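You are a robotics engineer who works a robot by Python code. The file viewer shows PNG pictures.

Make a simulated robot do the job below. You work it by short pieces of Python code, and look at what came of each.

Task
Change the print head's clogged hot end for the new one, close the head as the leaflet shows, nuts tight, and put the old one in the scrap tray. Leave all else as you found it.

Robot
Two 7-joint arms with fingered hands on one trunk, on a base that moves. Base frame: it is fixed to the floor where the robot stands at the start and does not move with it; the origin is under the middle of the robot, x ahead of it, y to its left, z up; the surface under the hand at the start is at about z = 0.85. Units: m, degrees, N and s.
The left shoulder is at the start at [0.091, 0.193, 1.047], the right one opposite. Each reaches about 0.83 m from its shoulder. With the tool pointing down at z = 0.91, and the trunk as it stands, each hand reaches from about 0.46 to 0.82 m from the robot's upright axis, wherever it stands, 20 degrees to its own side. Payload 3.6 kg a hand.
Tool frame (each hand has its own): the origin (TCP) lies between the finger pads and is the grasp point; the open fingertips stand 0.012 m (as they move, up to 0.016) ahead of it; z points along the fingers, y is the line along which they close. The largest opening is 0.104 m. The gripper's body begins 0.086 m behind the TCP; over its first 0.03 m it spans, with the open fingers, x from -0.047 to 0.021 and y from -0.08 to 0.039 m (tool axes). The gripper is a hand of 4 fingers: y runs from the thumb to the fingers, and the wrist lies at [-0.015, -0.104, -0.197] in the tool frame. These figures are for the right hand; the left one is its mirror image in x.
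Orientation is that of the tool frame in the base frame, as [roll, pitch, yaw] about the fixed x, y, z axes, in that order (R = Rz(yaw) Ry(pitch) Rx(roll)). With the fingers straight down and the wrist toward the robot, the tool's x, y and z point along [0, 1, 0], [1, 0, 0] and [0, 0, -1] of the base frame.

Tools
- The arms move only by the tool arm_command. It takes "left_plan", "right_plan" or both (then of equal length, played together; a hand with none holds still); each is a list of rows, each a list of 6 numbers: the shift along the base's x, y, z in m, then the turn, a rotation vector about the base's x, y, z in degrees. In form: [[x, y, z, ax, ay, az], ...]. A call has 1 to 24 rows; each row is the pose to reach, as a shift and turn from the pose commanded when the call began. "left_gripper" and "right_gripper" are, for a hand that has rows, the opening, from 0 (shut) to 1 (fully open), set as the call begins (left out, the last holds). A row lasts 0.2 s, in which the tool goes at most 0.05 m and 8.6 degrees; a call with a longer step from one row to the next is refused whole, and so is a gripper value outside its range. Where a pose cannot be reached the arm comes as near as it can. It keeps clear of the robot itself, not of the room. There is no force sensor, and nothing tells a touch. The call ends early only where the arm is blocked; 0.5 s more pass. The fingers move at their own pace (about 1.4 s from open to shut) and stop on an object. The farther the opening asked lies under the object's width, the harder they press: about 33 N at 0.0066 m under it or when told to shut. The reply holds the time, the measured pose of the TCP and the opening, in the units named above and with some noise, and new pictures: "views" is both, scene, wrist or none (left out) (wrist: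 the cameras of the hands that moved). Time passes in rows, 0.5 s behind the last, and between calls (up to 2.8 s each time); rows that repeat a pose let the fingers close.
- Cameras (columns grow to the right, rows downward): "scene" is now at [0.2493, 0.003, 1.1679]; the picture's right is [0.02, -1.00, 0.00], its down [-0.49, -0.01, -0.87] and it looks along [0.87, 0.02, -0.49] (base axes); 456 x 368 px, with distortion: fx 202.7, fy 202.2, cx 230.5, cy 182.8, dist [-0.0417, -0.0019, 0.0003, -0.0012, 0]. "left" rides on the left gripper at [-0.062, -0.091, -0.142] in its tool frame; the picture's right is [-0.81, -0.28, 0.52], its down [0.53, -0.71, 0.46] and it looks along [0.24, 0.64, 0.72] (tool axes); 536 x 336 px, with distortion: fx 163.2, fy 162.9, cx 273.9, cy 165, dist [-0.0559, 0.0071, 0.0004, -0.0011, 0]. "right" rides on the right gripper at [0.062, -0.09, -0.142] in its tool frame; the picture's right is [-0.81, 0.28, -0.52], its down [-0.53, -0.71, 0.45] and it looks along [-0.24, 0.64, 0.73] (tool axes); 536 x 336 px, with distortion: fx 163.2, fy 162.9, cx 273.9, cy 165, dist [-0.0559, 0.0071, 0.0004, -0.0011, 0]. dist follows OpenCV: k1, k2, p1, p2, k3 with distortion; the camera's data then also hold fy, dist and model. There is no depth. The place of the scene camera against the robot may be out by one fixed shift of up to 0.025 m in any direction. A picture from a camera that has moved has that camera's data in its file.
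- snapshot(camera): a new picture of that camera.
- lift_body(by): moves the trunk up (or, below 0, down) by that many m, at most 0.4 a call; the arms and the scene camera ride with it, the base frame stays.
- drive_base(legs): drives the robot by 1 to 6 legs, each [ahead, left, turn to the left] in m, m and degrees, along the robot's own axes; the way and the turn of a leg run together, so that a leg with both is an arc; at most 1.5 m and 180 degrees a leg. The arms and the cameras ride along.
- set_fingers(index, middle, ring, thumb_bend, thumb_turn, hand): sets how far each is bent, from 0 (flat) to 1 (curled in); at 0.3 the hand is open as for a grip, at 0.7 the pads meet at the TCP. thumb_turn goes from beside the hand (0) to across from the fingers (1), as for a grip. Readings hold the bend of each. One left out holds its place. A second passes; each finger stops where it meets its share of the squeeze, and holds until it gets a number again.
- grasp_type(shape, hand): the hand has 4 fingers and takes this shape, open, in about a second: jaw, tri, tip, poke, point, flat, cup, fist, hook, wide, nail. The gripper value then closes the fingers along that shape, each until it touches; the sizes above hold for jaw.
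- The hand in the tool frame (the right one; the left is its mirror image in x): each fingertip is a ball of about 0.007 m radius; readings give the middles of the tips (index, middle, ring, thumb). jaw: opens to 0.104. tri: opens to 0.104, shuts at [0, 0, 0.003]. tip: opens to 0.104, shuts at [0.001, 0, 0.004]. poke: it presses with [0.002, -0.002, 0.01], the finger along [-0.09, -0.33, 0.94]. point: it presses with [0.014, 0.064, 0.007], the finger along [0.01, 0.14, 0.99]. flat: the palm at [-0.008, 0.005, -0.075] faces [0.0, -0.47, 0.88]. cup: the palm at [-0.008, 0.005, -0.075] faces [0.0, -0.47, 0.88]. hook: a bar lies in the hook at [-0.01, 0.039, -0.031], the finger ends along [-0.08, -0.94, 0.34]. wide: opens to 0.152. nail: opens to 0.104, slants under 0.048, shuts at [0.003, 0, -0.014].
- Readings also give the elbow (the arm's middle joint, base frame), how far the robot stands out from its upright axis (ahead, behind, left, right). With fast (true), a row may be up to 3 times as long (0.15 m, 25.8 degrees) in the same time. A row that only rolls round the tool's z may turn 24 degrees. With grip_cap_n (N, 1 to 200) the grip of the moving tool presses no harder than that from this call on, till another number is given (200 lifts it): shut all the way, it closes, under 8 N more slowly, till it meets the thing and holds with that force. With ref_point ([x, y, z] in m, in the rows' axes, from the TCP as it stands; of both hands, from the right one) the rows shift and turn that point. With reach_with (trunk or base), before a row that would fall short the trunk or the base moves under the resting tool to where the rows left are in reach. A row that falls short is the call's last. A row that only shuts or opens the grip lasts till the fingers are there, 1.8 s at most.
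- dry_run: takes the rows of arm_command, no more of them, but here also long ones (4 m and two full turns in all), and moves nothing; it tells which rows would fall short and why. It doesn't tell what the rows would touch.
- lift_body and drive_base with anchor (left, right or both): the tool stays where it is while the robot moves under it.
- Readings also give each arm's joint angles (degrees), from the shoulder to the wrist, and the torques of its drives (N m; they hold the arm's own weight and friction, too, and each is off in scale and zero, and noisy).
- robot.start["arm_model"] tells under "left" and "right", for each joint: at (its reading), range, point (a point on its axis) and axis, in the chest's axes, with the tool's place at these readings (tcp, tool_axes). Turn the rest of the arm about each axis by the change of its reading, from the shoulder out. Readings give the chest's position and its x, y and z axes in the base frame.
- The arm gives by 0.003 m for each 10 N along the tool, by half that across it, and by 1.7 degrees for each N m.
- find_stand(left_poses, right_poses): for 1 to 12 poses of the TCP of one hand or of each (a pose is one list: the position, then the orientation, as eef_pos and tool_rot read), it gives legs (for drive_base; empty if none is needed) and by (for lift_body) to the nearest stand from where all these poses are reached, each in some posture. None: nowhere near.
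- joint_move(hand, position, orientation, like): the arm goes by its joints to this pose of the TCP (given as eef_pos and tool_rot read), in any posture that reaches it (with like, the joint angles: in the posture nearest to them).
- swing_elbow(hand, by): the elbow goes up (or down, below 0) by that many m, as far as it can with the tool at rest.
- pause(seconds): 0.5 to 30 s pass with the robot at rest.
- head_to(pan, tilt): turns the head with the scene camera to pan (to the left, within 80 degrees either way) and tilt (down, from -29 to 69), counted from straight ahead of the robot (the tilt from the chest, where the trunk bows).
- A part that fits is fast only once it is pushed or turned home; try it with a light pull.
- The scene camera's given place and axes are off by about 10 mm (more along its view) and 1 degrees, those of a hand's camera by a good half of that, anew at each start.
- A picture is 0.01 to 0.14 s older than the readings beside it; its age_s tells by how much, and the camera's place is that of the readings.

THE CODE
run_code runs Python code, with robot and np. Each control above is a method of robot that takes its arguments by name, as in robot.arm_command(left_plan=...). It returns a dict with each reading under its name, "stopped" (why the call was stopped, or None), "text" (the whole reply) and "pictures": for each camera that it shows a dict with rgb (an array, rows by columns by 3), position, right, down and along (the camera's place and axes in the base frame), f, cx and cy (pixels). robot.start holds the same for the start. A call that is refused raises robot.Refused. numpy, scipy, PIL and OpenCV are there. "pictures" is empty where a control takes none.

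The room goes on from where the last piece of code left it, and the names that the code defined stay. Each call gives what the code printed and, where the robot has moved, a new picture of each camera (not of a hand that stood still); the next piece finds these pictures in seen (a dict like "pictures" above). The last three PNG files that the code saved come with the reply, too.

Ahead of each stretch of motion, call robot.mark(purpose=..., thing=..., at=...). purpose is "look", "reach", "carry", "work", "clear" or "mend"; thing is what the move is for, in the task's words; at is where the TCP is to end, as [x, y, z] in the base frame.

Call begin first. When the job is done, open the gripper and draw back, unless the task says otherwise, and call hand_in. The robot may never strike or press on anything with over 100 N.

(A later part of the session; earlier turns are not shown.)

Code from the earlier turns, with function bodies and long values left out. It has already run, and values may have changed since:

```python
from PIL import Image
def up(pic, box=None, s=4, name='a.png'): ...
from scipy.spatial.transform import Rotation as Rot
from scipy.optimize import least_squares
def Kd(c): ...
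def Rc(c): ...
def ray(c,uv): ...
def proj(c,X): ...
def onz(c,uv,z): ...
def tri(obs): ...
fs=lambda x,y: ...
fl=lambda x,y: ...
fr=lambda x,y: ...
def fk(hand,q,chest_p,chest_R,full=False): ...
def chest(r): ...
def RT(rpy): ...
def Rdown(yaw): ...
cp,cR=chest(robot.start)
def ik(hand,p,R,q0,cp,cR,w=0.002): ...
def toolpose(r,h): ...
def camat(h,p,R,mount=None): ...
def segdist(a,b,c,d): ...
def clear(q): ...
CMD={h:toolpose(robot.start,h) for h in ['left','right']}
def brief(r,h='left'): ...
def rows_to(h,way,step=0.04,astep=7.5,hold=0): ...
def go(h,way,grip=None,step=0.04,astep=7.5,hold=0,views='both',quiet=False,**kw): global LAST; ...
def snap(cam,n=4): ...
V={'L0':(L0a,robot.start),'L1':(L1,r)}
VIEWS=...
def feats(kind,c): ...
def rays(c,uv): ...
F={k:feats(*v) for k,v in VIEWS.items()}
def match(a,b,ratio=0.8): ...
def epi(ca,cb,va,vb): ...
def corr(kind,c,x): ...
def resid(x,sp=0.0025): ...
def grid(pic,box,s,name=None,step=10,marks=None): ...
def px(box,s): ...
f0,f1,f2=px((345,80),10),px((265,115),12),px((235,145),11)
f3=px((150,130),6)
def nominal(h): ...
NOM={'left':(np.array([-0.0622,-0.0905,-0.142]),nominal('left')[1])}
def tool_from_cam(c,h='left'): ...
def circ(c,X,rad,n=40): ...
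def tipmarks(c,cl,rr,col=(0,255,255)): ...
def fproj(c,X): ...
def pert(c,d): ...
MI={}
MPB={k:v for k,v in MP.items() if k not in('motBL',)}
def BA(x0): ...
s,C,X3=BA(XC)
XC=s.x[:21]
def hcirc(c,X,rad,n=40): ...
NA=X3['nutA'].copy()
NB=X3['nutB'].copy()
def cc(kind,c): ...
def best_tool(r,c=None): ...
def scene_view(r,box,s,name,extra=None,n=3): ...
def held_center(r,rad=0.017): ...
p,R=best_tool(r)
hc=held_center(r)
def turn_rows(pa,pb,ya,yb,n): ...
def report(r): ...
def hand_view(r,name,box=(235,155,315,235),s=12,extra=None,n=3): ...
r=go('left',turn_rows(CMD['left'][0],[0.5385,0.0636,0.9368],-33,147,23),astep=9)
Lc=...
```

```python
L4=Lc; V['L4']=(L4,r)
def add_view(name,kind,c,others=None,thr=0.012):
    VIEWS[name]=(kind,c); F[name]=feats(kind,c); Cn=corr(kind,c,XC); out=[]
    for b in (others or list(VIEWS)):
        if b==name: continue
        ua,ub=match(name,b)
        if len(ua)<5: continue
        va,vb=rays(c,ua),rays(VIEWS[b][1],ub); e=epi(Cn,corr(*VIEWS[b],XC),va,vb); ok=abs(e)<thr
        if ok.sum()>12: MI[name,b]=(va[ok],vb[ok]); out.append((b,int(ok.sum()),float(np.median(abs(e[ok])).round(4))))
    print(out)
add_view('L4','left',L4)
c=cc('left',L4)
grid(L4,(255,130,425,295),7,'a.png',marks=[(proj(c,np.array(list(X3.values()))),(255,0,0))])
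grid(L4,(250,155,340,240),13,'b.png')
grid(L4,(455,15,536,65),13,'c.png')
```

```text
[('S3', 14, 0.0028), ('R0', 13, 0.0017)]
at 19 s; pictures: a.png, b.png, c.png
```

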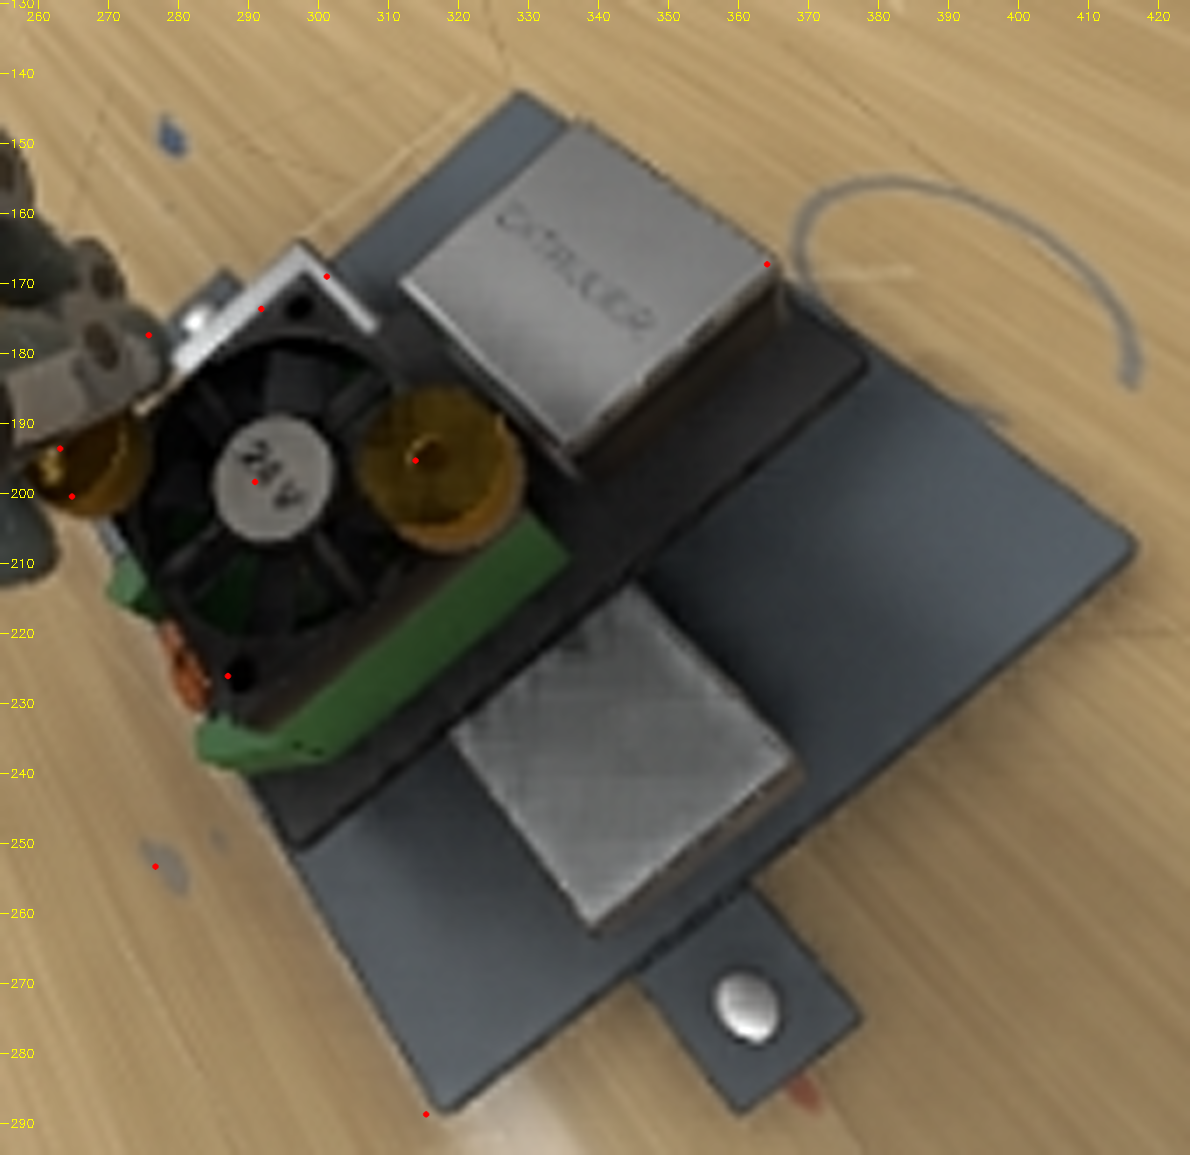

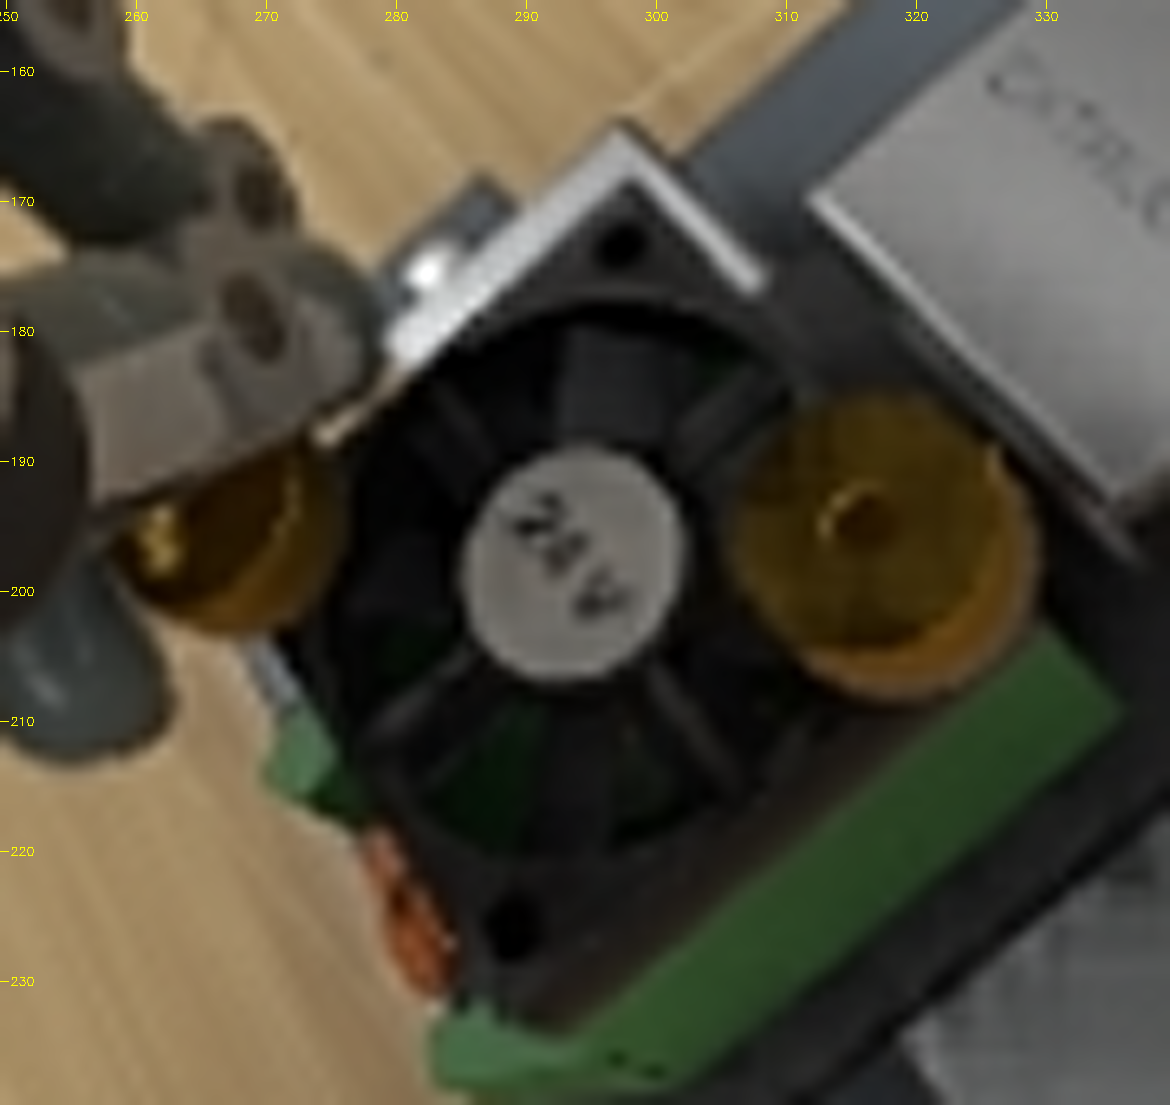

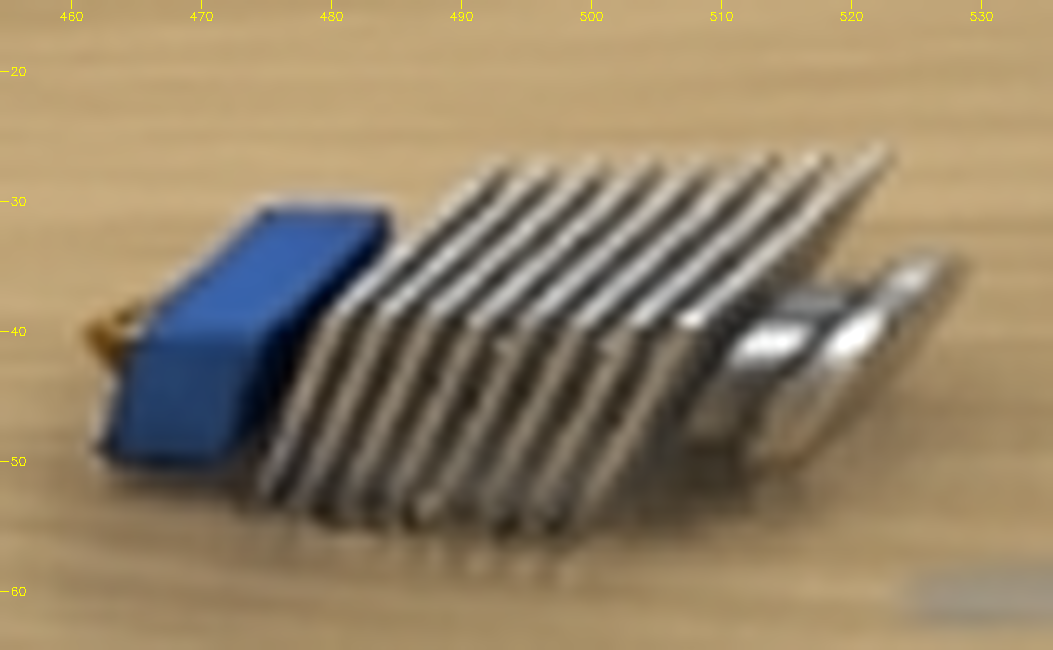

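```python
g1,g2=px((255,130),7),px((250,155),13)
MPB.pop('motFL',None)
MPB['nutB']['L4']=g2(861,521); MPB['fan']['L4']=g2(573,564); MPB['holeFR']['L4']=g2(511,929); MPB['holeBL']['L4']=g2(619,243)
MPB['plFR']['L4']=g1(441,1116); MPB['stain']['L4']=g1(165,868); MPB['motBR']['L4']=g1(780,260)
MPB['motBL']={'L0':f0(291,172),'L1':f1(212,294),'L4':g1(579,118)}
MPB['screwR']={'L0':f0(1015,415),'L1':f1(939,208),'L4':g1(747,1006),'S3':f3(735,831)}
MPB['plBR']={'L0':f0(724,141),'L1':f1(558,97),'L4':g1(1137,545),'S3':f3(765,658)}
MPB['plBL']={'L0':f0(72,374),'L1':f1(135,577),'L4':g1(521,89)}
MPB['blue1']={'L0':None}; MPB.pop('blue1')
MPB['spotL']={'L1':f1(90,1029),'L4':g1(172,137),'S3':f3(218,621)}
s,C,X3=BA(XC); XC=s.x[:21]
print(XC[:18].reshape(3,6)*[1000,1000,1000,57.3,57.3,57.3],XC[18:]*1000)
print(s.x[21:21+6*len(VIEWS)].reshape(-1,6)*[1000,1000,1000,57.3,57.3,57.3]); print(s.fun[-10:])
for k,v in X3.items(): print(k,v,[ (vv,float(np.linalg.norm(fproj(C[vv],v)[0]-uv).round(1))) for vv,uv in MPB[k].items()])
ims=[]
for k,box in [('L0',(380,85,425,135)),('L1',(290,118,335,168)),('L2',(258,160,303,210)),('L4',(290,172,335,222))]:
    m=[]
    for nn in ['nutA','nutB']:
        m+=[(hcirc(C[k],X3[nn],0.010),(0,255,255),'line'),(hcirc(C[k],X3[nn]-[0,0,0.009],0.010),(255,0,255),'line')]
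    ims.append(grid(VIEWS[k][1],box,14,marks=m))
Image.fromarray(np.vstack([np.hstack(ims[:2]),np.hstack(ims[2:])])).save('a.png')
```

```text
[[ 6.9303  6.1223  4.2626 -0.0012  0.4214  0.1127]
 [ 1.8141 -3.1375  2.0786  0.072   0.1397  0.4711]
 [ 0.5365 11.2347 -2.8685  0.4236  0.5874  0.5717]] [-18.9511   0.907   -6.571 ]
[[-0.0098 -0.6494 -0.1037 -0.0117  0.0421 -0.0164]
 [ 0.2153  0.5917  0.4442 -0.0209  0.0284  0.0212]
 [ 0.0493 -0.2142  0.004  -0.0234 -0.0717 -0.0192]
 [-0.1657 -0.0123 -0.2598 -0.0148  0.0049 -0.004 ]
 [ 0.0147  0.0169 -0.2257  0.0197 -0.0248  0.0195]
 [ 0.0131  0.0119  0.2838 -0.0165  0.0338 -0.0158]
 [-0.0445 -0.1651 -0.4527  0.0375  0.0111 -0.0709]
 [ 0.0844  0.1596  0.466  -0.0327 -0.0166  0.0606]
 [-0.155   0.2313 -0.0963  0.0447 -0.014   0.0285]]
[ 1.6345 -0.6647  1.4842  0.6799 -1.0064  0.2616 -0.2385 -0.0432  0.3019
 -0.7851]
nutA [0.5399 0.0631 0.9344] [('L0', 0.1), ('L1', 0.1), ('L2', 0.0), ('S3', 0.1), ('S0', 0.2)]
nutB [0.5634 0.0118 0.9345] [('L0', 0.2), ('L1', 0.1), ('S3', 0.1), ('S0', 0.3), ('L4', 0.2)]
fan [0.5517 0.0373 0.9218] [('L0', 0.3), ('L1', 0.1), ('L2', 0.1), ('S3', 0.2), ('S0', 0.4), ('L4', 0.1)]
holeFR [0.5258 0.0257 0.9218] [('L0', 0.1), ('L1', 0.2), ('L2', 0.1), ('S3', 0.1), ('L4', 0.1)]
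holeBL [0.5774 0.0493 0.9219] [('L0', 0.1), ('L1', 0.1), ('L2', 0.2), ('L4', 0.0)]
plFL [0.5293 0.1191 0.8548] [('L0', 0.3), ('L1', 0.5), ('L2', 0.4), ('S3', 0.2)]
plFR [ 0.4813 -0.0103  0.8565] [('L0', 0.5), ('L1', 0.4), ('L2', 0.5), ('S3', 0.2), ('L4', 0.0)]
motBR [ 0.6154 -0.0077  0.9074] [('L0', 0.3), ('L1', 0.2), ('S3', 0.3), ('L4', 0.1)]
stain [0.4787 0.055  0.8504] [('L0', 0.2), ('L1', 0.3), ('L2', 0.3), ('S3', 0.1), ('L4', 0.1)]
tabL [0.5722 0.1272 0.8527] [('L0', 0.4), ('L1', 0.2), ('L2', 0.1)]
motBL [0.6288 0.03   0.908 ] [('L0', 0.3), ('L1', 0.3), ('L4', 0.1)]
screwR [ 0.5231 -0.0393  0.8561] [('L0', 0.2), ('L1', 0.3), ('L4', 0.2), ('S3', 0.1)]
plBR [ 0.6108 -0.0583  0.8572] [('L0', 0.3), ('L1', 0.4), ('L4', 0.1), ('S3', 0.5)]
plBL [0.6591 0.0713 0.8567] [('L0', 0.3), ('L1', 0.3), ('L4', 0.2)]
spotL [0.6227 0.1612 0.8506] [('L1', 0.2), ('L4', 0.2), ('S3', 0.2)]
at 19 s; pictures: a.png
```

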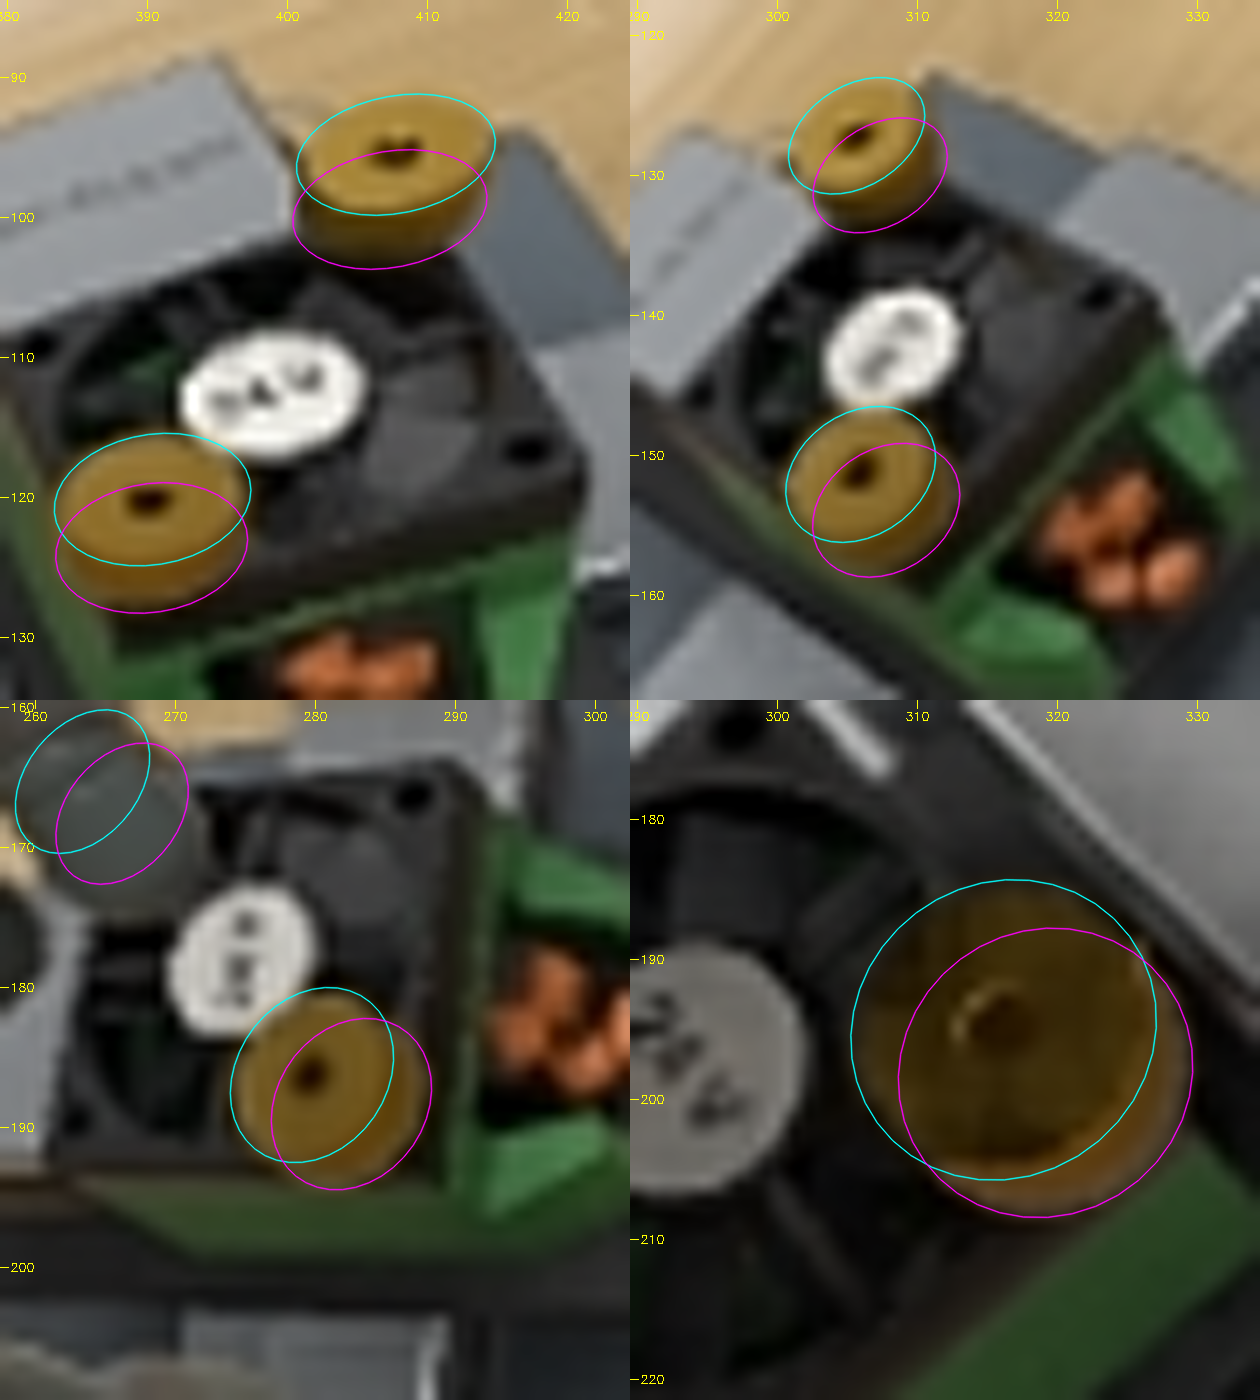

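```python
NA=X3['nutA'].copy(); NB=X3['nutB'].copy()
robot.mark(purpose="mend", thing="near nut", at=[0.54,0.063,0.955])
r=go('left',[([0.5385,0.0636,0.938],Rdown(147)),([0.5385,0.0636,0.9395],Rdown(147)),([0.5385,0.0636,0.942],Rdown(146)),([0.5385,0.0636,0.955],Rdown(135))]+turn_rows([0.5385,0.0636,0.955],[0.5385,0.0636,0.955],135,75,8),grip=0.34,astep=8)
report(r)
L5=hand_view(r,'a.png',extra=lambda c:[(hcirc(c,NA,0.010),(255,0,255),'line'),(hcirc(c,NB,0.010),(255,0,255),'line')],box=(235,140,335,230),s=11); V['L5']=(L5,r)
S=scene_view(r,(190,195,270,265),12,'b.png',extra=lambda c:[(hcirc(c,NA,0.010),(255,0,255),'line'),(hcirc(c,NB,0.010),(255,0,255),'line')])
```

```text
t 22.0 stopped None left [0.5398, 0.064, 0.9553] [179.8, -0.3, 75.2] w 0.0375 bend [0.57, 0.57, 0.95, 0.56, 1.0]
  q [143.9, 40.3, -92.2, 113.9, 74.1, -74.7, 62.5] tau [14.37, -1.96, 7.54, -1.67, -0.46, 0.28, 0.12]
  tips [[-0.0086, 0.0241, 0.0033], [0.0083, 0.0252, 0.0034], [0.0254, -0.0076, -0.0554], [0.0004, -0.0256, 0.0029]] chest [0.0755, 0.0007, 1.0586] base [0.0034, 0.0, 0.1]
tool [0.5391 0.0634 0.9551] cmd [0.5385 0.0636 0.955 ] held [0.0014 0.0003 0.0259] centre [0.5397 0.0647 0.9551]
at 22 s; pictures: scene, left, a.png, b.png
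```

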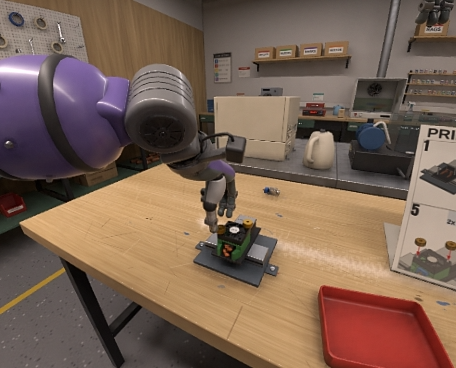

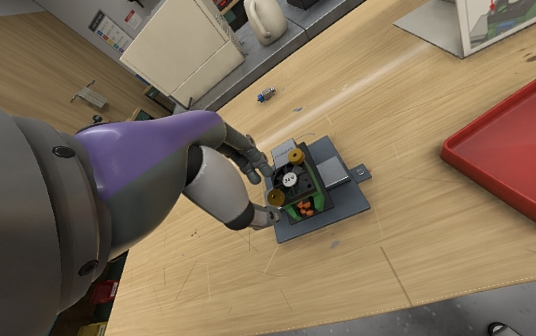

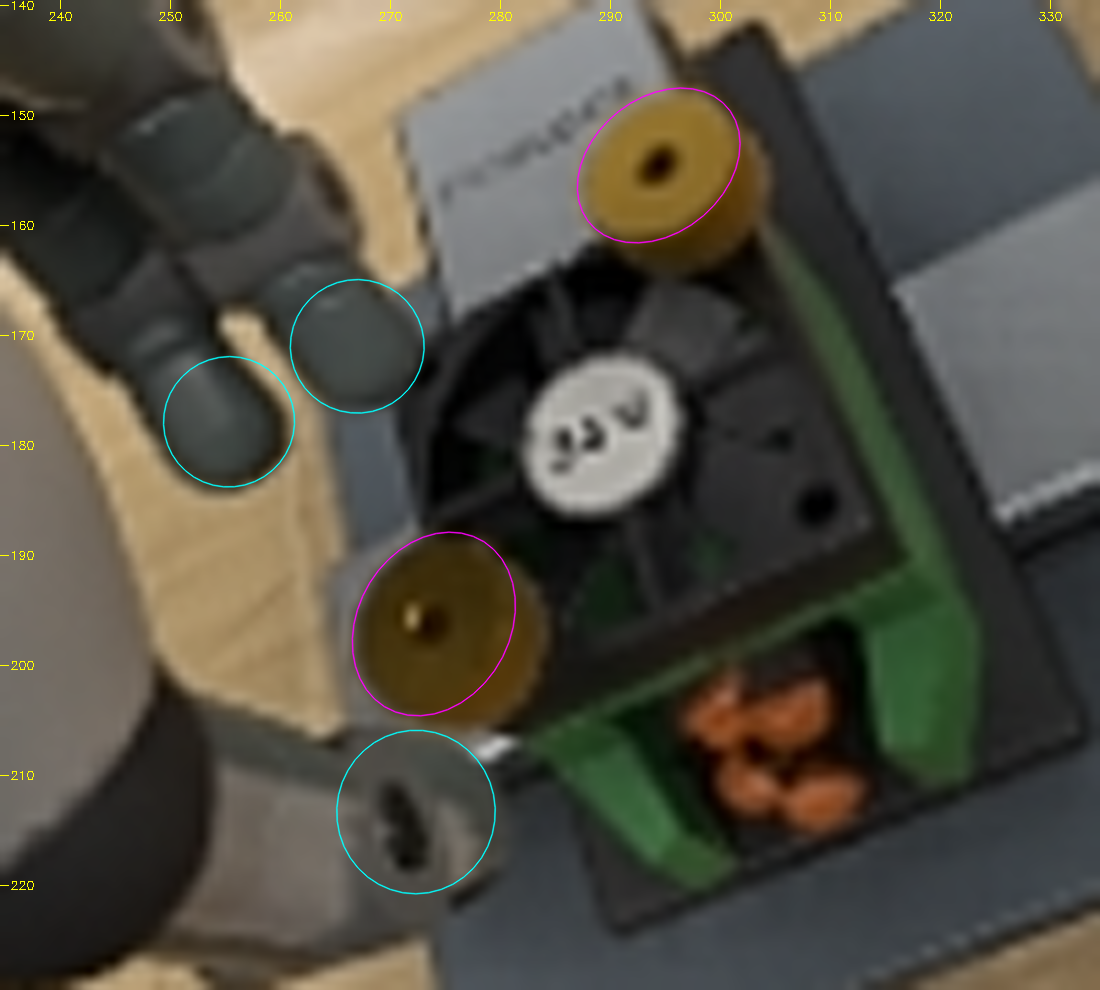

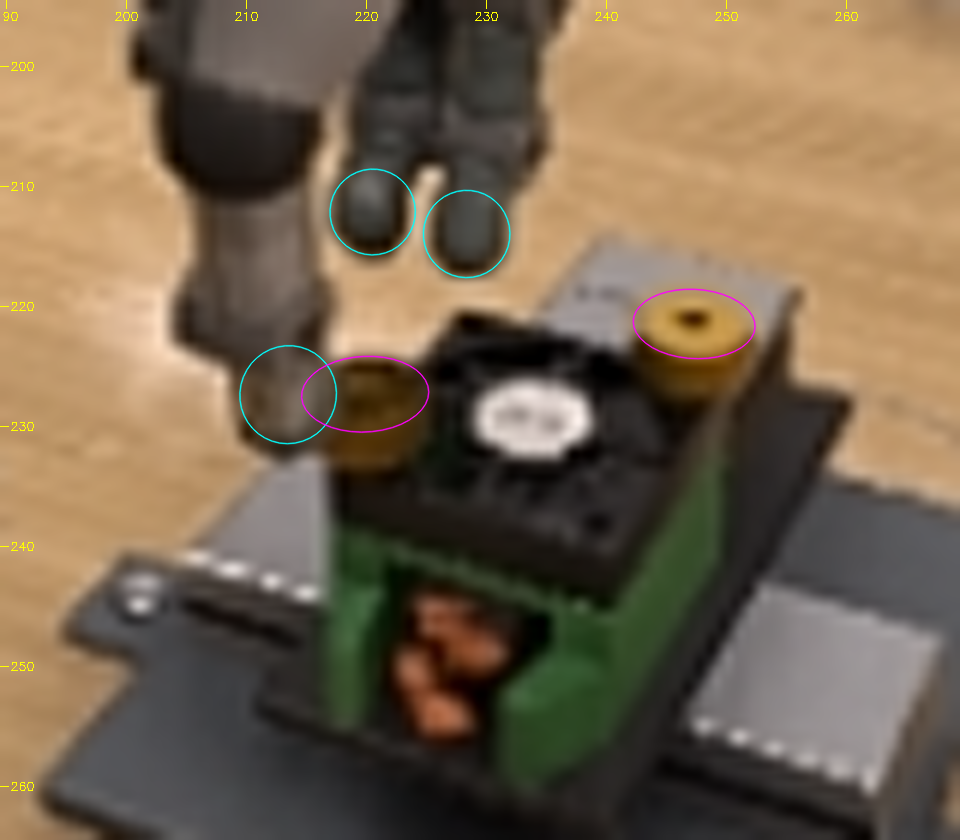

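```python
def camgap(q):
    p,R,J=fk('left',q,cp,cR,True); c=p+R@NOM['left'][0]
    a,b=J[3],J[5]; t=np.clip((c-a)@(b-a)/((b-a)@(b-a)),0,1); return np.linalg.norm(c-a-t*(b-a))
for k in ['L1','L2','L3','L5']: print(k,round(camgap(V[k][1]['left_joint angles']),3))
q=np.array(r['left_joint angles'])
for y in range(75,-50,-15):
    q,e1,e2=ik('left',np.array([0.54,0.063,0.934]),Rdown(y),q,cp,cR); print(y,q.round(0),round(camgap(q),3))
for y in range(-30,215,15):
    q,e1,e2=ik('left',np.array([0.54,0.063,0.934]),Rdown(y),q,cp,cR); J=fk('left',q,cp,cR,True)[2]; print(y,q.round(0),round(camgap(q),3),round(e1,4),J[3].round(2),J[5].round(2))
r=robot.grasp_type(shape='tip',hand='left'); LAST=r; brief(r)
```

```text
L1 0.095
L2 0.071
L3 0.025
L5 0.096
75 [142.  40. -93. 115.  72. -73.  64.] 0.096
60 [140.  44. -91. 113.  78. -66.  44.] 0.096
45 [137.  45. -89. 109.  87. -62.  22.] 0.096
30 [133.  44. -85. 103.  98. -62.  -1.] 0.096
15 [130.  42. -81.  96. 108. -67. -22.] 0.09
0 [128.  38. -78.  88. 115. -75. -40.] 0.077
-15 [127.  33. -76.  79. 119. -84. -56.] 0.059
-30 [127.  28. -75.  71. 122. -95. -71.] 0.042
-45 [ 127.   22.  -75.   62.  122. -105.  -86.] 0.035
-30 [127.  28. -75.  71. 122. -95. -71.] 0.042 0.0 [0.38 0.31 1.06] [0.61 0.15 1.13]
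-15 [126.  33. -75.  79. 119. -85. -56.] 0.059 0.0 [0.37 0.34 1.06] [0.58 0.16 1.13]
0 [127.  38. -77.  88. 114. -75. -40.] 0.077 0.0 [0.35 0.36 1.06] [0.56 0.17 1.13]
15 [128.  42. -79.  96. 107. -68. -21.] 0.09 0.0 [0.34 0.38 1.07] [0.53 0.17 1.13]
30 [130.  44. -81. 103.  96. -64.  -0.] 0.096 0.0 [0.33 0.39 1.07] [0.5  0.16 1.13]
45 [132.  45. -83. 109.  85. -65.  22.] 0.096 0.0 [0.33 0.39 1.08] [0.48 0.15 1.13]
60 [134.  43. -84. 113.  76. -70.  43.] 0.096 0.0 [0.33 0.39 1.09] [0.46 0.13 1.13]
75 [135.  40. -86. 115.  69. -78.  62.] 0.096 0.0 [0.34 0.37 1.09] [0.44 0.1  1.13]
90 [137.  36. -87. 115.  66. -87.  78.] 0.096 0.0 [0.35 0.35 1.1 ] [0.44 0.08 1.13]
105 [138.  31. -88. 112.  66. -97.  93.] 0.096 0.0 [0.37 0.33 1.11] [0.44 0.05 1.13]
120 [ 138.   26.  -89.  108.   68. -105.  107.] 0.096 0.0 [0.38 0.3  1.11] [0.44 0.02 1.13]
135 [ 138.   21.  -89.  102.   71. -113.  119.] 0.096 0.0 [0.38 0.28 1.11] [ 0.46 -0.    1.13]
150 [ 142.   17.  -95.   95.   79. -115.  132.] 0.096 0.0 [0.39 0.26 1.13] [ 0.47 -0.02  1.13]
165 [ 146.   12. -102.   87.   89. -115.  143.] 0.096 0.0 [0.38 0.23 1.15] [ 0.5  -0.03  1.13]
180 [ 149.    8. -108.   79.   99. -115.  153.] 0.096 0.0 [0.38 0.21 1.16] [ 0.53 -0.04  1.13]
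195 [ 150.    4. -114.   70.  110. -115.  161.] 0.096 0.0 [0.38 0.19 1.17] [ 0.55 -0.04  1.13]
210 [ 152.    0. -121.   61.  122. -115.  169.] 0.096 0.0 [0.38 0.17 1.17] [ 0.58 -0.03  1.13]
t 22.9 stopped None left [0.5398, 0.0641, 0.9554] [179.8, -0.2, 74.8] w 0.0988 bend [0.3, 0.91, 0.95, 0.34, 0.98]
  q [143.8, 40.5, -92.1, 113.9, 74.3, -74.5, 62.0] tau [14.95, -1.26, 7.32, -2.0, -0.4, 0.34, 0.09]
  tips [[0.0001, 0.0578, 0.0023], [0.0081, -0.003, -0.0435], [0.0254, -0.0076, -0.0554], [0.0001, -0.0588, 0.0028]] chest [0.0751, -0.0002, 1.0574] base [0.0034, 0.0, 0.1]
at 23 s; pictures: scene, left
```

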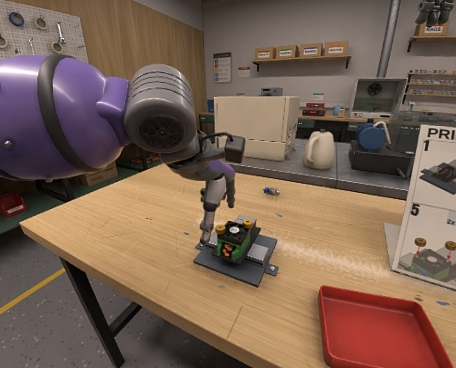

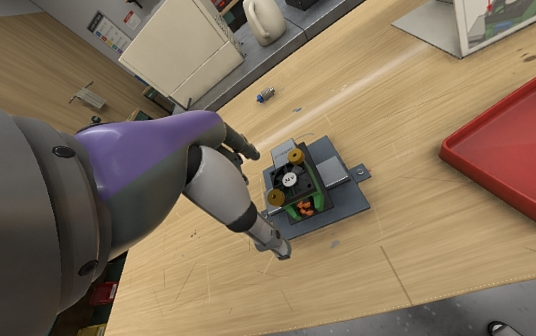

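```python
robot.mark(purpose="reach", thing="near nut", at=[0.54,0.063,0.933])
r=go('left',turn_rows([0.5385,0.0636,0.955],[0.539,0.0631,0.949],75,10,8)+[([0.539,0.0631,0.941],Rdown(3)),([0.539,0.0631,0.936],Rdown(0)),([0.539,0.0631,0.9335],Rdown(0))],grip=0.32,astep=8.5)
print(best_tool(r)[0])
nutm=lambda c:[(hcirc(c,NA,0.010),(255,0,255),'line'),(hcirc(c,NB,0.010),(255,0,255),'line')]
L6=hand_view(r,'a.png',extra=nutm,box=(230,150,310,230),s=12)
S=scene_view(r,(190,195,270,265),12,'b.png',extra=nutm)
```

```text
t 25.5 stopped None left [0.5408, 0.0635, 0.9347] [179.8, -0.2, 0.0] w 0.0321 bend [0.56, 0.93, 0.95, 0.57, 1.0]
  q [128.3, 38.6, -79.3, 88.2, 115.6, -73.7, -40.9] tau [15.32, -1.86, 6.65, -0.41, 0.31, 0.03, 0.05]
  tips [[-0.0001, 0.0239, 0.0043], [0.0088, -0.0038, -0.0475], [0.025, -0.006, -0.0559], [-0.001, -0.0248, 0.0025]] chest [0.0747, 0.0002, 1.0603] base [0.0034, 0.0, 0.1]
[0.54   0.0626 0.9346]
at 25 s; pictures: scene, left, a.png, b.png
```

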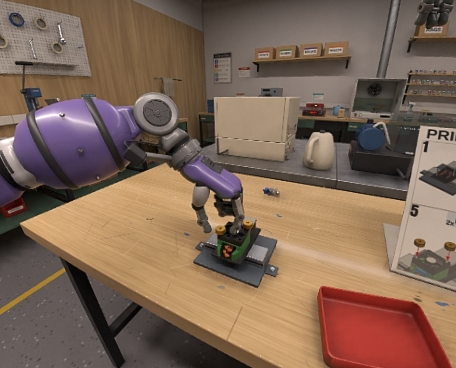

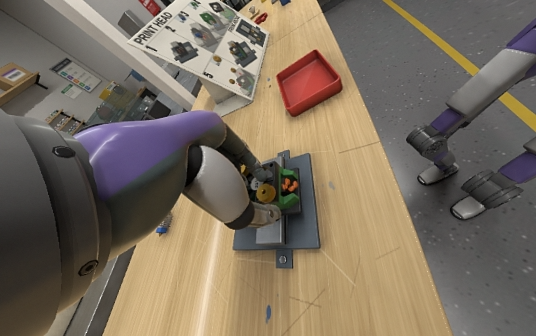

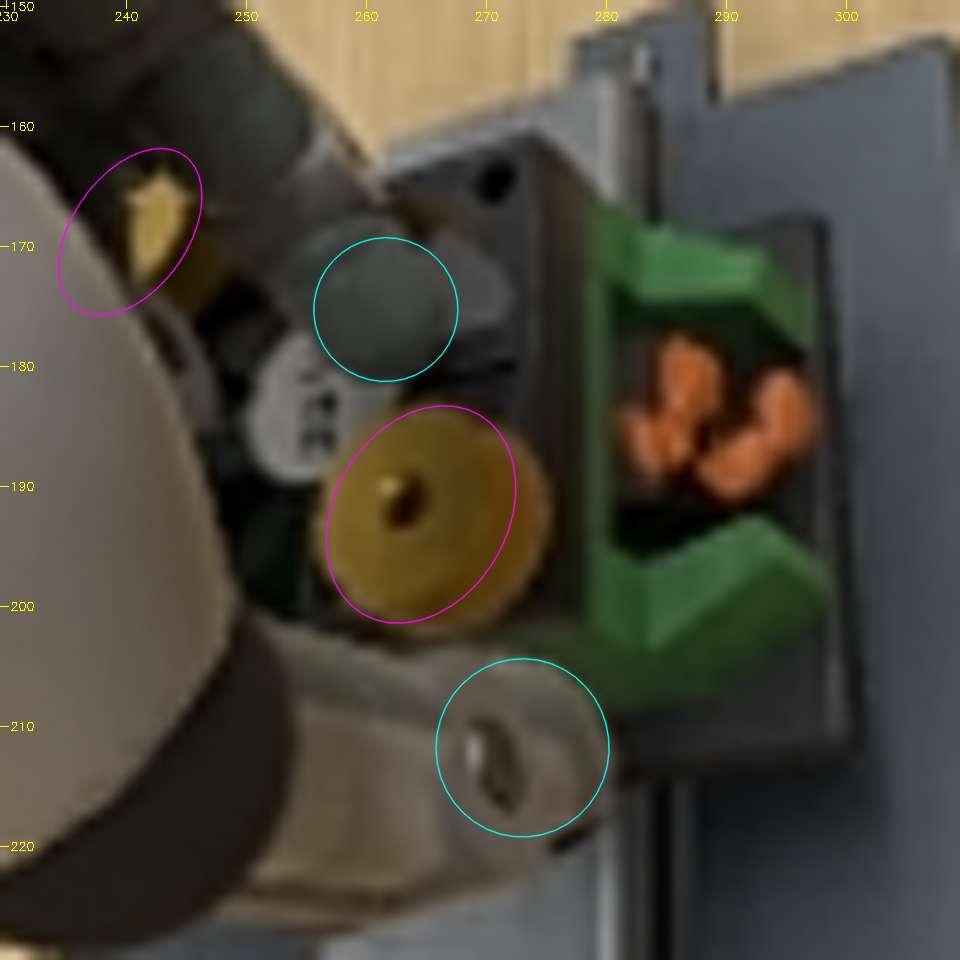

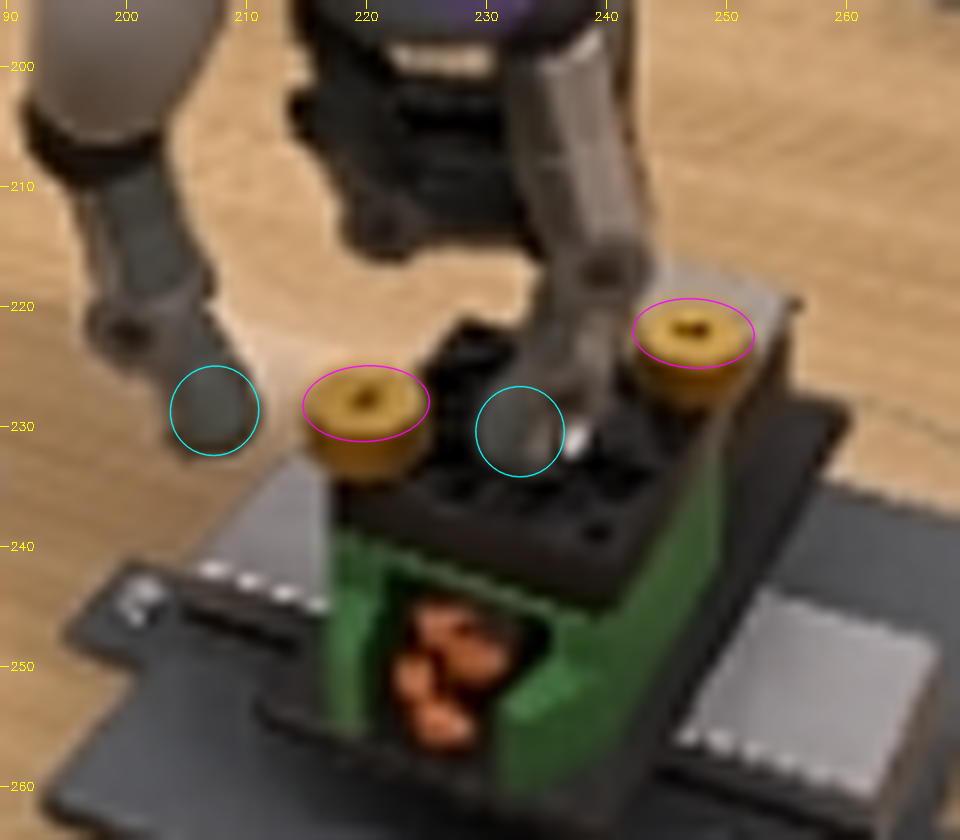

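```python
robot.mark(purpose="work", thing="near nut", at=[0.54,0.063,0.933])
r=go('left',[([0.539,0.0631,0.9325],Rdown(0))],grip=0.0,hold=1,grip_cap_n=18)
def pinch(r):
    T=np.array(r['left_fingertips'])[[0,3]]; p,R=best_tool(r); m=T.mean(0)
    print('tool',p,'cmd',CMD['left'][0],'mid(tool)',m,'mid',p+R@m,'span',np.linalg.norm(T[0]-T[1]).round(4))
pinch(r)
L7=hand_view(r,'a.png',extra=nutm,box=(230,150,310,230),s=12)
T=np.array(r['left_fingertips'])
if np.linalg.norm(T[0]-T[3])>0.028 and abs(T[0,0])<0.004 and abs(T[3,0])<0.004:
    r=go('left',turn_rows([0.539,0.0631,0.9325],[0.539,0.0631,0.9325],0,60,8),astep=8.5); pinch(r)
    L8=hand_view(r,'b.png',extra=nutm,box=(230,150,310,230),s=12)
```

```text
t 26.3 stopped None left [0.5404, 0.0619, 0.9346] [179.8, -0.2, 0.0] w 0.0186 bend [0.63, 0.93, 0.95, 0.62, 1.0]
  q [128.3, 38.6, -79.3, 88.2, 115.7, -73.7, -40.8] tau [15.87, -0.8, 6.07, -0.26, 0.13, -0.04, 0.08]
  tips [[-0.0005, 0.0144, 0.0043], [0.0088, -0.0038, -0.0475], [0.025, -0.006, -0.0559], [-0.0004, -0.0176, 0.003]] chest [0.0748, 0.0002, 1.0603] base [0.0034, 0.0, 0.1]
tool [0.5398 0.0614 0.9345] cmd [0.539  0.0631 0.9325] mid(tool) [-0.0004 -0.0016  0.0037] mid [0.5393 0.063  0.9308] span 0.032
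t 28.4 stopped None left [0.5412, 0.0614, 0.9331] [179.7, 0.3, 59.6] w 0.0151 bend [0.66, 1.0, 1.0, 0.64, 1.0]
  q [138.6, 43.7, -90.9, 112.8, 77.4, -65.2, 43.7] tau [14.57, 0.37, 6.35, -1.71, -0.52, -0.54, 0.01]
  tips [[-0.0007, 0.0117, 0.0039], [0.0088, -0.0032, -0.0591], [0.0249, -0.0037, -0.0658], [-0.001, -0.0153, 0.0031]] chest [0.0746, -0.0001, 1.0607] base [0.0034, 0.0, 0.1]
tool [0.5401 0.0607 0.9338] cmd [0.539  0.0631 0.9325] mid(tool) [-0.0009 -0.0018  0.0035] mid [0.5381 0.0608 0.9303] span 0.027
at 28 s; pictures: scene, left, a.png, b.png
```

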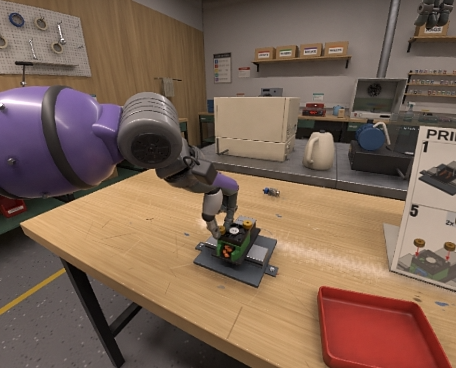

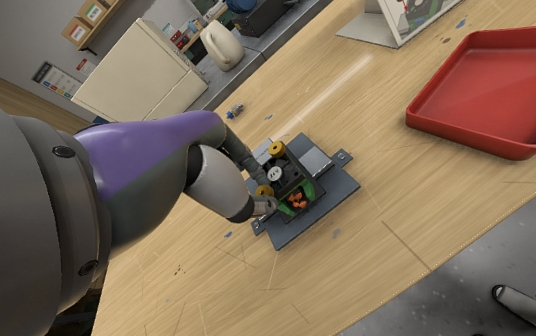

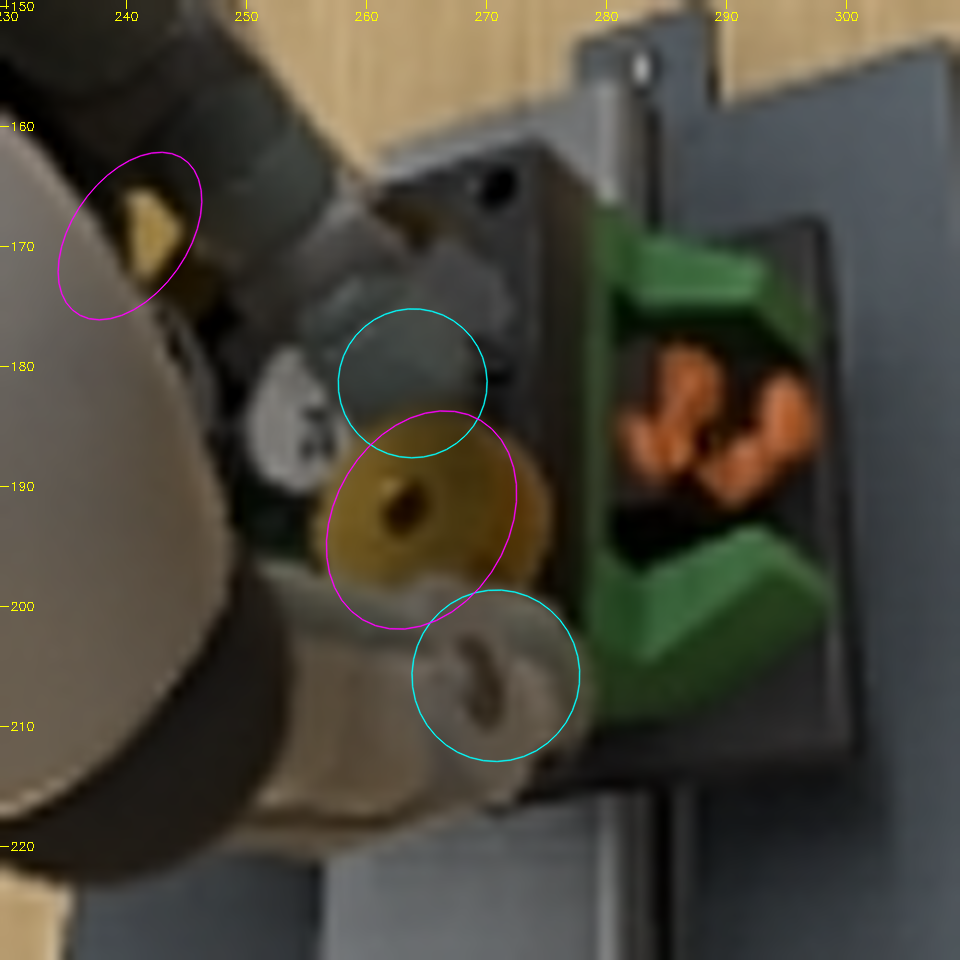

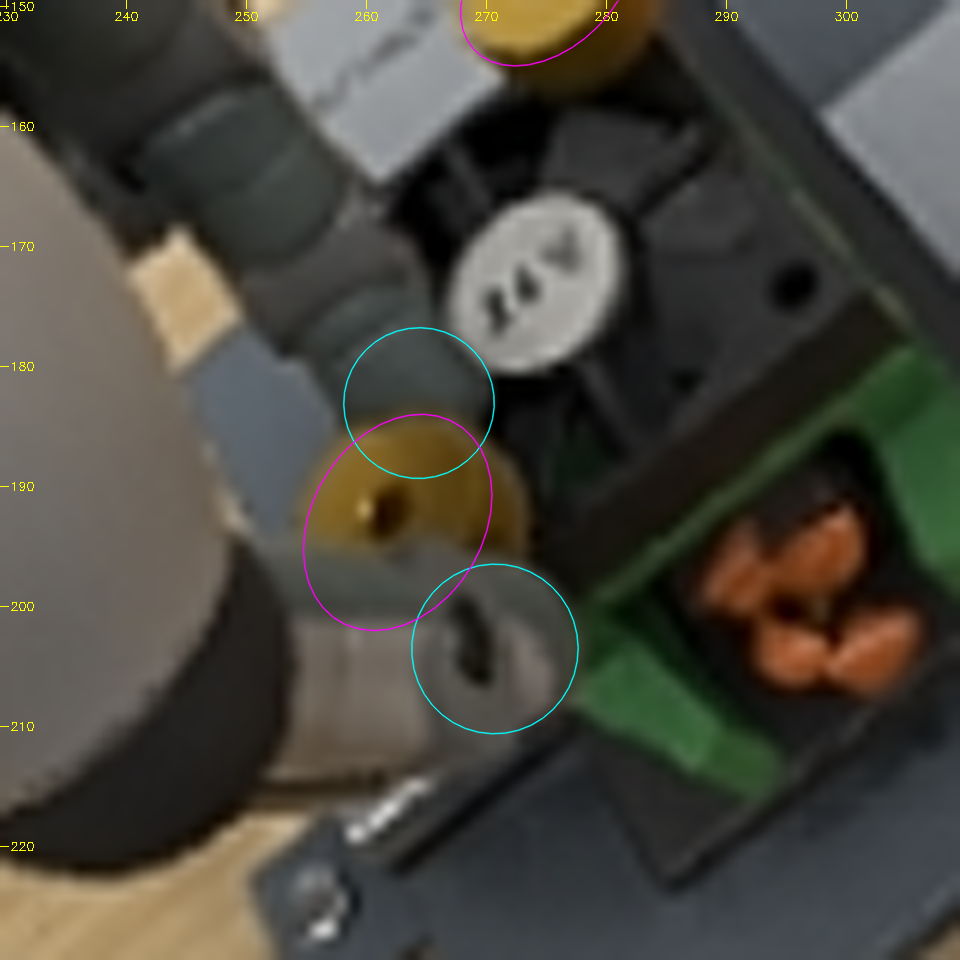

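```python
def refine(c,obs,sp=0.001,sr=0.002,spx=0.3):
    def f(d):
        cd=pert(c,d); return np.r_[d[:3]/sp,d[3:]/sr,np.concatenate([(fproj(cd,X)[0]-np.array(uv))/spx for X,uv in obs])]
    s=least_squares(f,np.zeros(6),x_scale=[.001]*6); return pert(c,s.x),s.x,s.fun[6:]*spx
h=px((230,150),12)
c8,d,e=refine(cc('left',L8),[(X3['fan'],h(533,283)),(X3['holeFR'],h(793,286))]); print(d*1000,e)
o,v=ray(c8,h(384,509)); 
print('rise if on the axis',tri([(c8,h(384,509)),(dict(c8,position=NA+[0,0,1.0],right=np.array([1.,0,0]),down=np.array([0,-1.,0]),along=np.array([0,0,-1.])),(c8['cx'],c8['cy']))]))
c7,d,e=refine(cc('left',L7),[(X3['holeFR'],h(494,188))]); print(d*1000,e)
def on_axis(c,uv,A):
    o,v=ray(c,uv); t=((np.array(A[:2])-o[:2])@v[:2])/(v[:2]@v[:2]); X=o+t*v; return X[2],np.linalg.norm(X[:2]-A[:2])
print(on_axis(c7,h(402,503),NA),on_axis(c8,h(384,509),NA))
h5=px((235,140),11)
c5,d,e=refine(cc('left',L5),[(X3['fan'],h5(602,435)),(X3['holeFR'],h5(817,507)),(NB,h5(657,165))]); print(d*1000,e,on_axis(c5,h5(427,620),NA))
def tool_true(c):
    """tool pose from a corrected, refined hand camera"""
    R=Rc(c)@Rot.from_rotvec(XC[3:6]).as_matrix().T; p=c['position']-R@XC[:3]
    return tool_from_cam(dict(position=p,right=R[:,0],down=R[:,1],along=R[:,2]))
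for c in (c7,c8):
    p,R=tool_true(c); print(p,'nut in tool',R.T@(NA-p))
```

```text
[-0.6368 -0.1425 -0.5625 -0.0553  0.675  -0.0769] [ 0.095   0.0793 -0.0109 -0.0376]
rise if on the axis (array([0.5399, 0.0629, 0.9349]), [0.0002, 0.0002])
[-0.691   0.5327 -0.7308  0.688   0.5468 -0.252 ] [0.1202 0.0377]
(np.float64(0.9353669708056936), np.float64(0.0006005481635182749)) (np.float64(0.934919266555173), np.float64(0.0003865599824190864))
[ 0.3516 -0.1722 -0.0052 -0.0879 -0.2259 -0.0968] [-0.0306 -0.1552  0.0131 -0.0335  0.0109  0.1547] (np.float64(0.9356388899317463), np.float64(0.0002100418100763033))
[0.5383 0.0616 0.9335] nut in tool [ 0.0015 -0.0015 -0.0009]
[0.5383 0.0598 0.9339] nut in tool [ 0.0036 -0.0003 -0.0005]
at 28 s; pictures: none, as the robot has not moved
```

```python
def nut_in_tool(c,uv,z):
    X=onz(c,uv,z); p,R=tool_true(c); return R.T@(X-p)
robot.mark(purpose="mend", thing="near nut", at=[0.54,0.063,0.933])
r=go('left',[([0.5395,0.0636,0.9325],Rdown(60)),([0.540,0.0645,0.9325],Rdown(60))],grip=0.27,hold=1,grip_cap_n=8); pinch(r)
L9=hand_view(r,'a.png',extra=nutm,box=(230,140,310,230),s=12)
print(tool_from_cam(L9)[0])
```

```text
t 30.3 stopped None left [0.541, 0.065, 0.9333] [179.9, -0.3, 59.9] w 0.0301 bend [0.56, 0.94, 0.95, 0.58, 1.0]
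  q [138.7, 43.9, -91.0, 112.9, 77.1, -65.7, 43.9] tau [13.32, -1.49, 5.88, -1.11, -0.07, 0.19, 0.12]
  tips [[-0.0001, 0.0233, 0.0042], [0.0083, -0.0046, -0.0484], [0.0247, -0.0072, -0.056], [0.0002, -0.0219, 0.003]] chest [0.0745, 0.0003, 1.0607] base [0.0034, 0.0, 0.1]
tool [0.5408 0.0645 0.9338] cmd [0.54   0.0645 0.9325] mid(tool) [0.0001 0.0007 0.0036] mid [0.5415 0.0642 0.9302] span 0.0452
[0.5406 0.0639 0.9344]
at 30 s; pictures: scene, left, a.png
```

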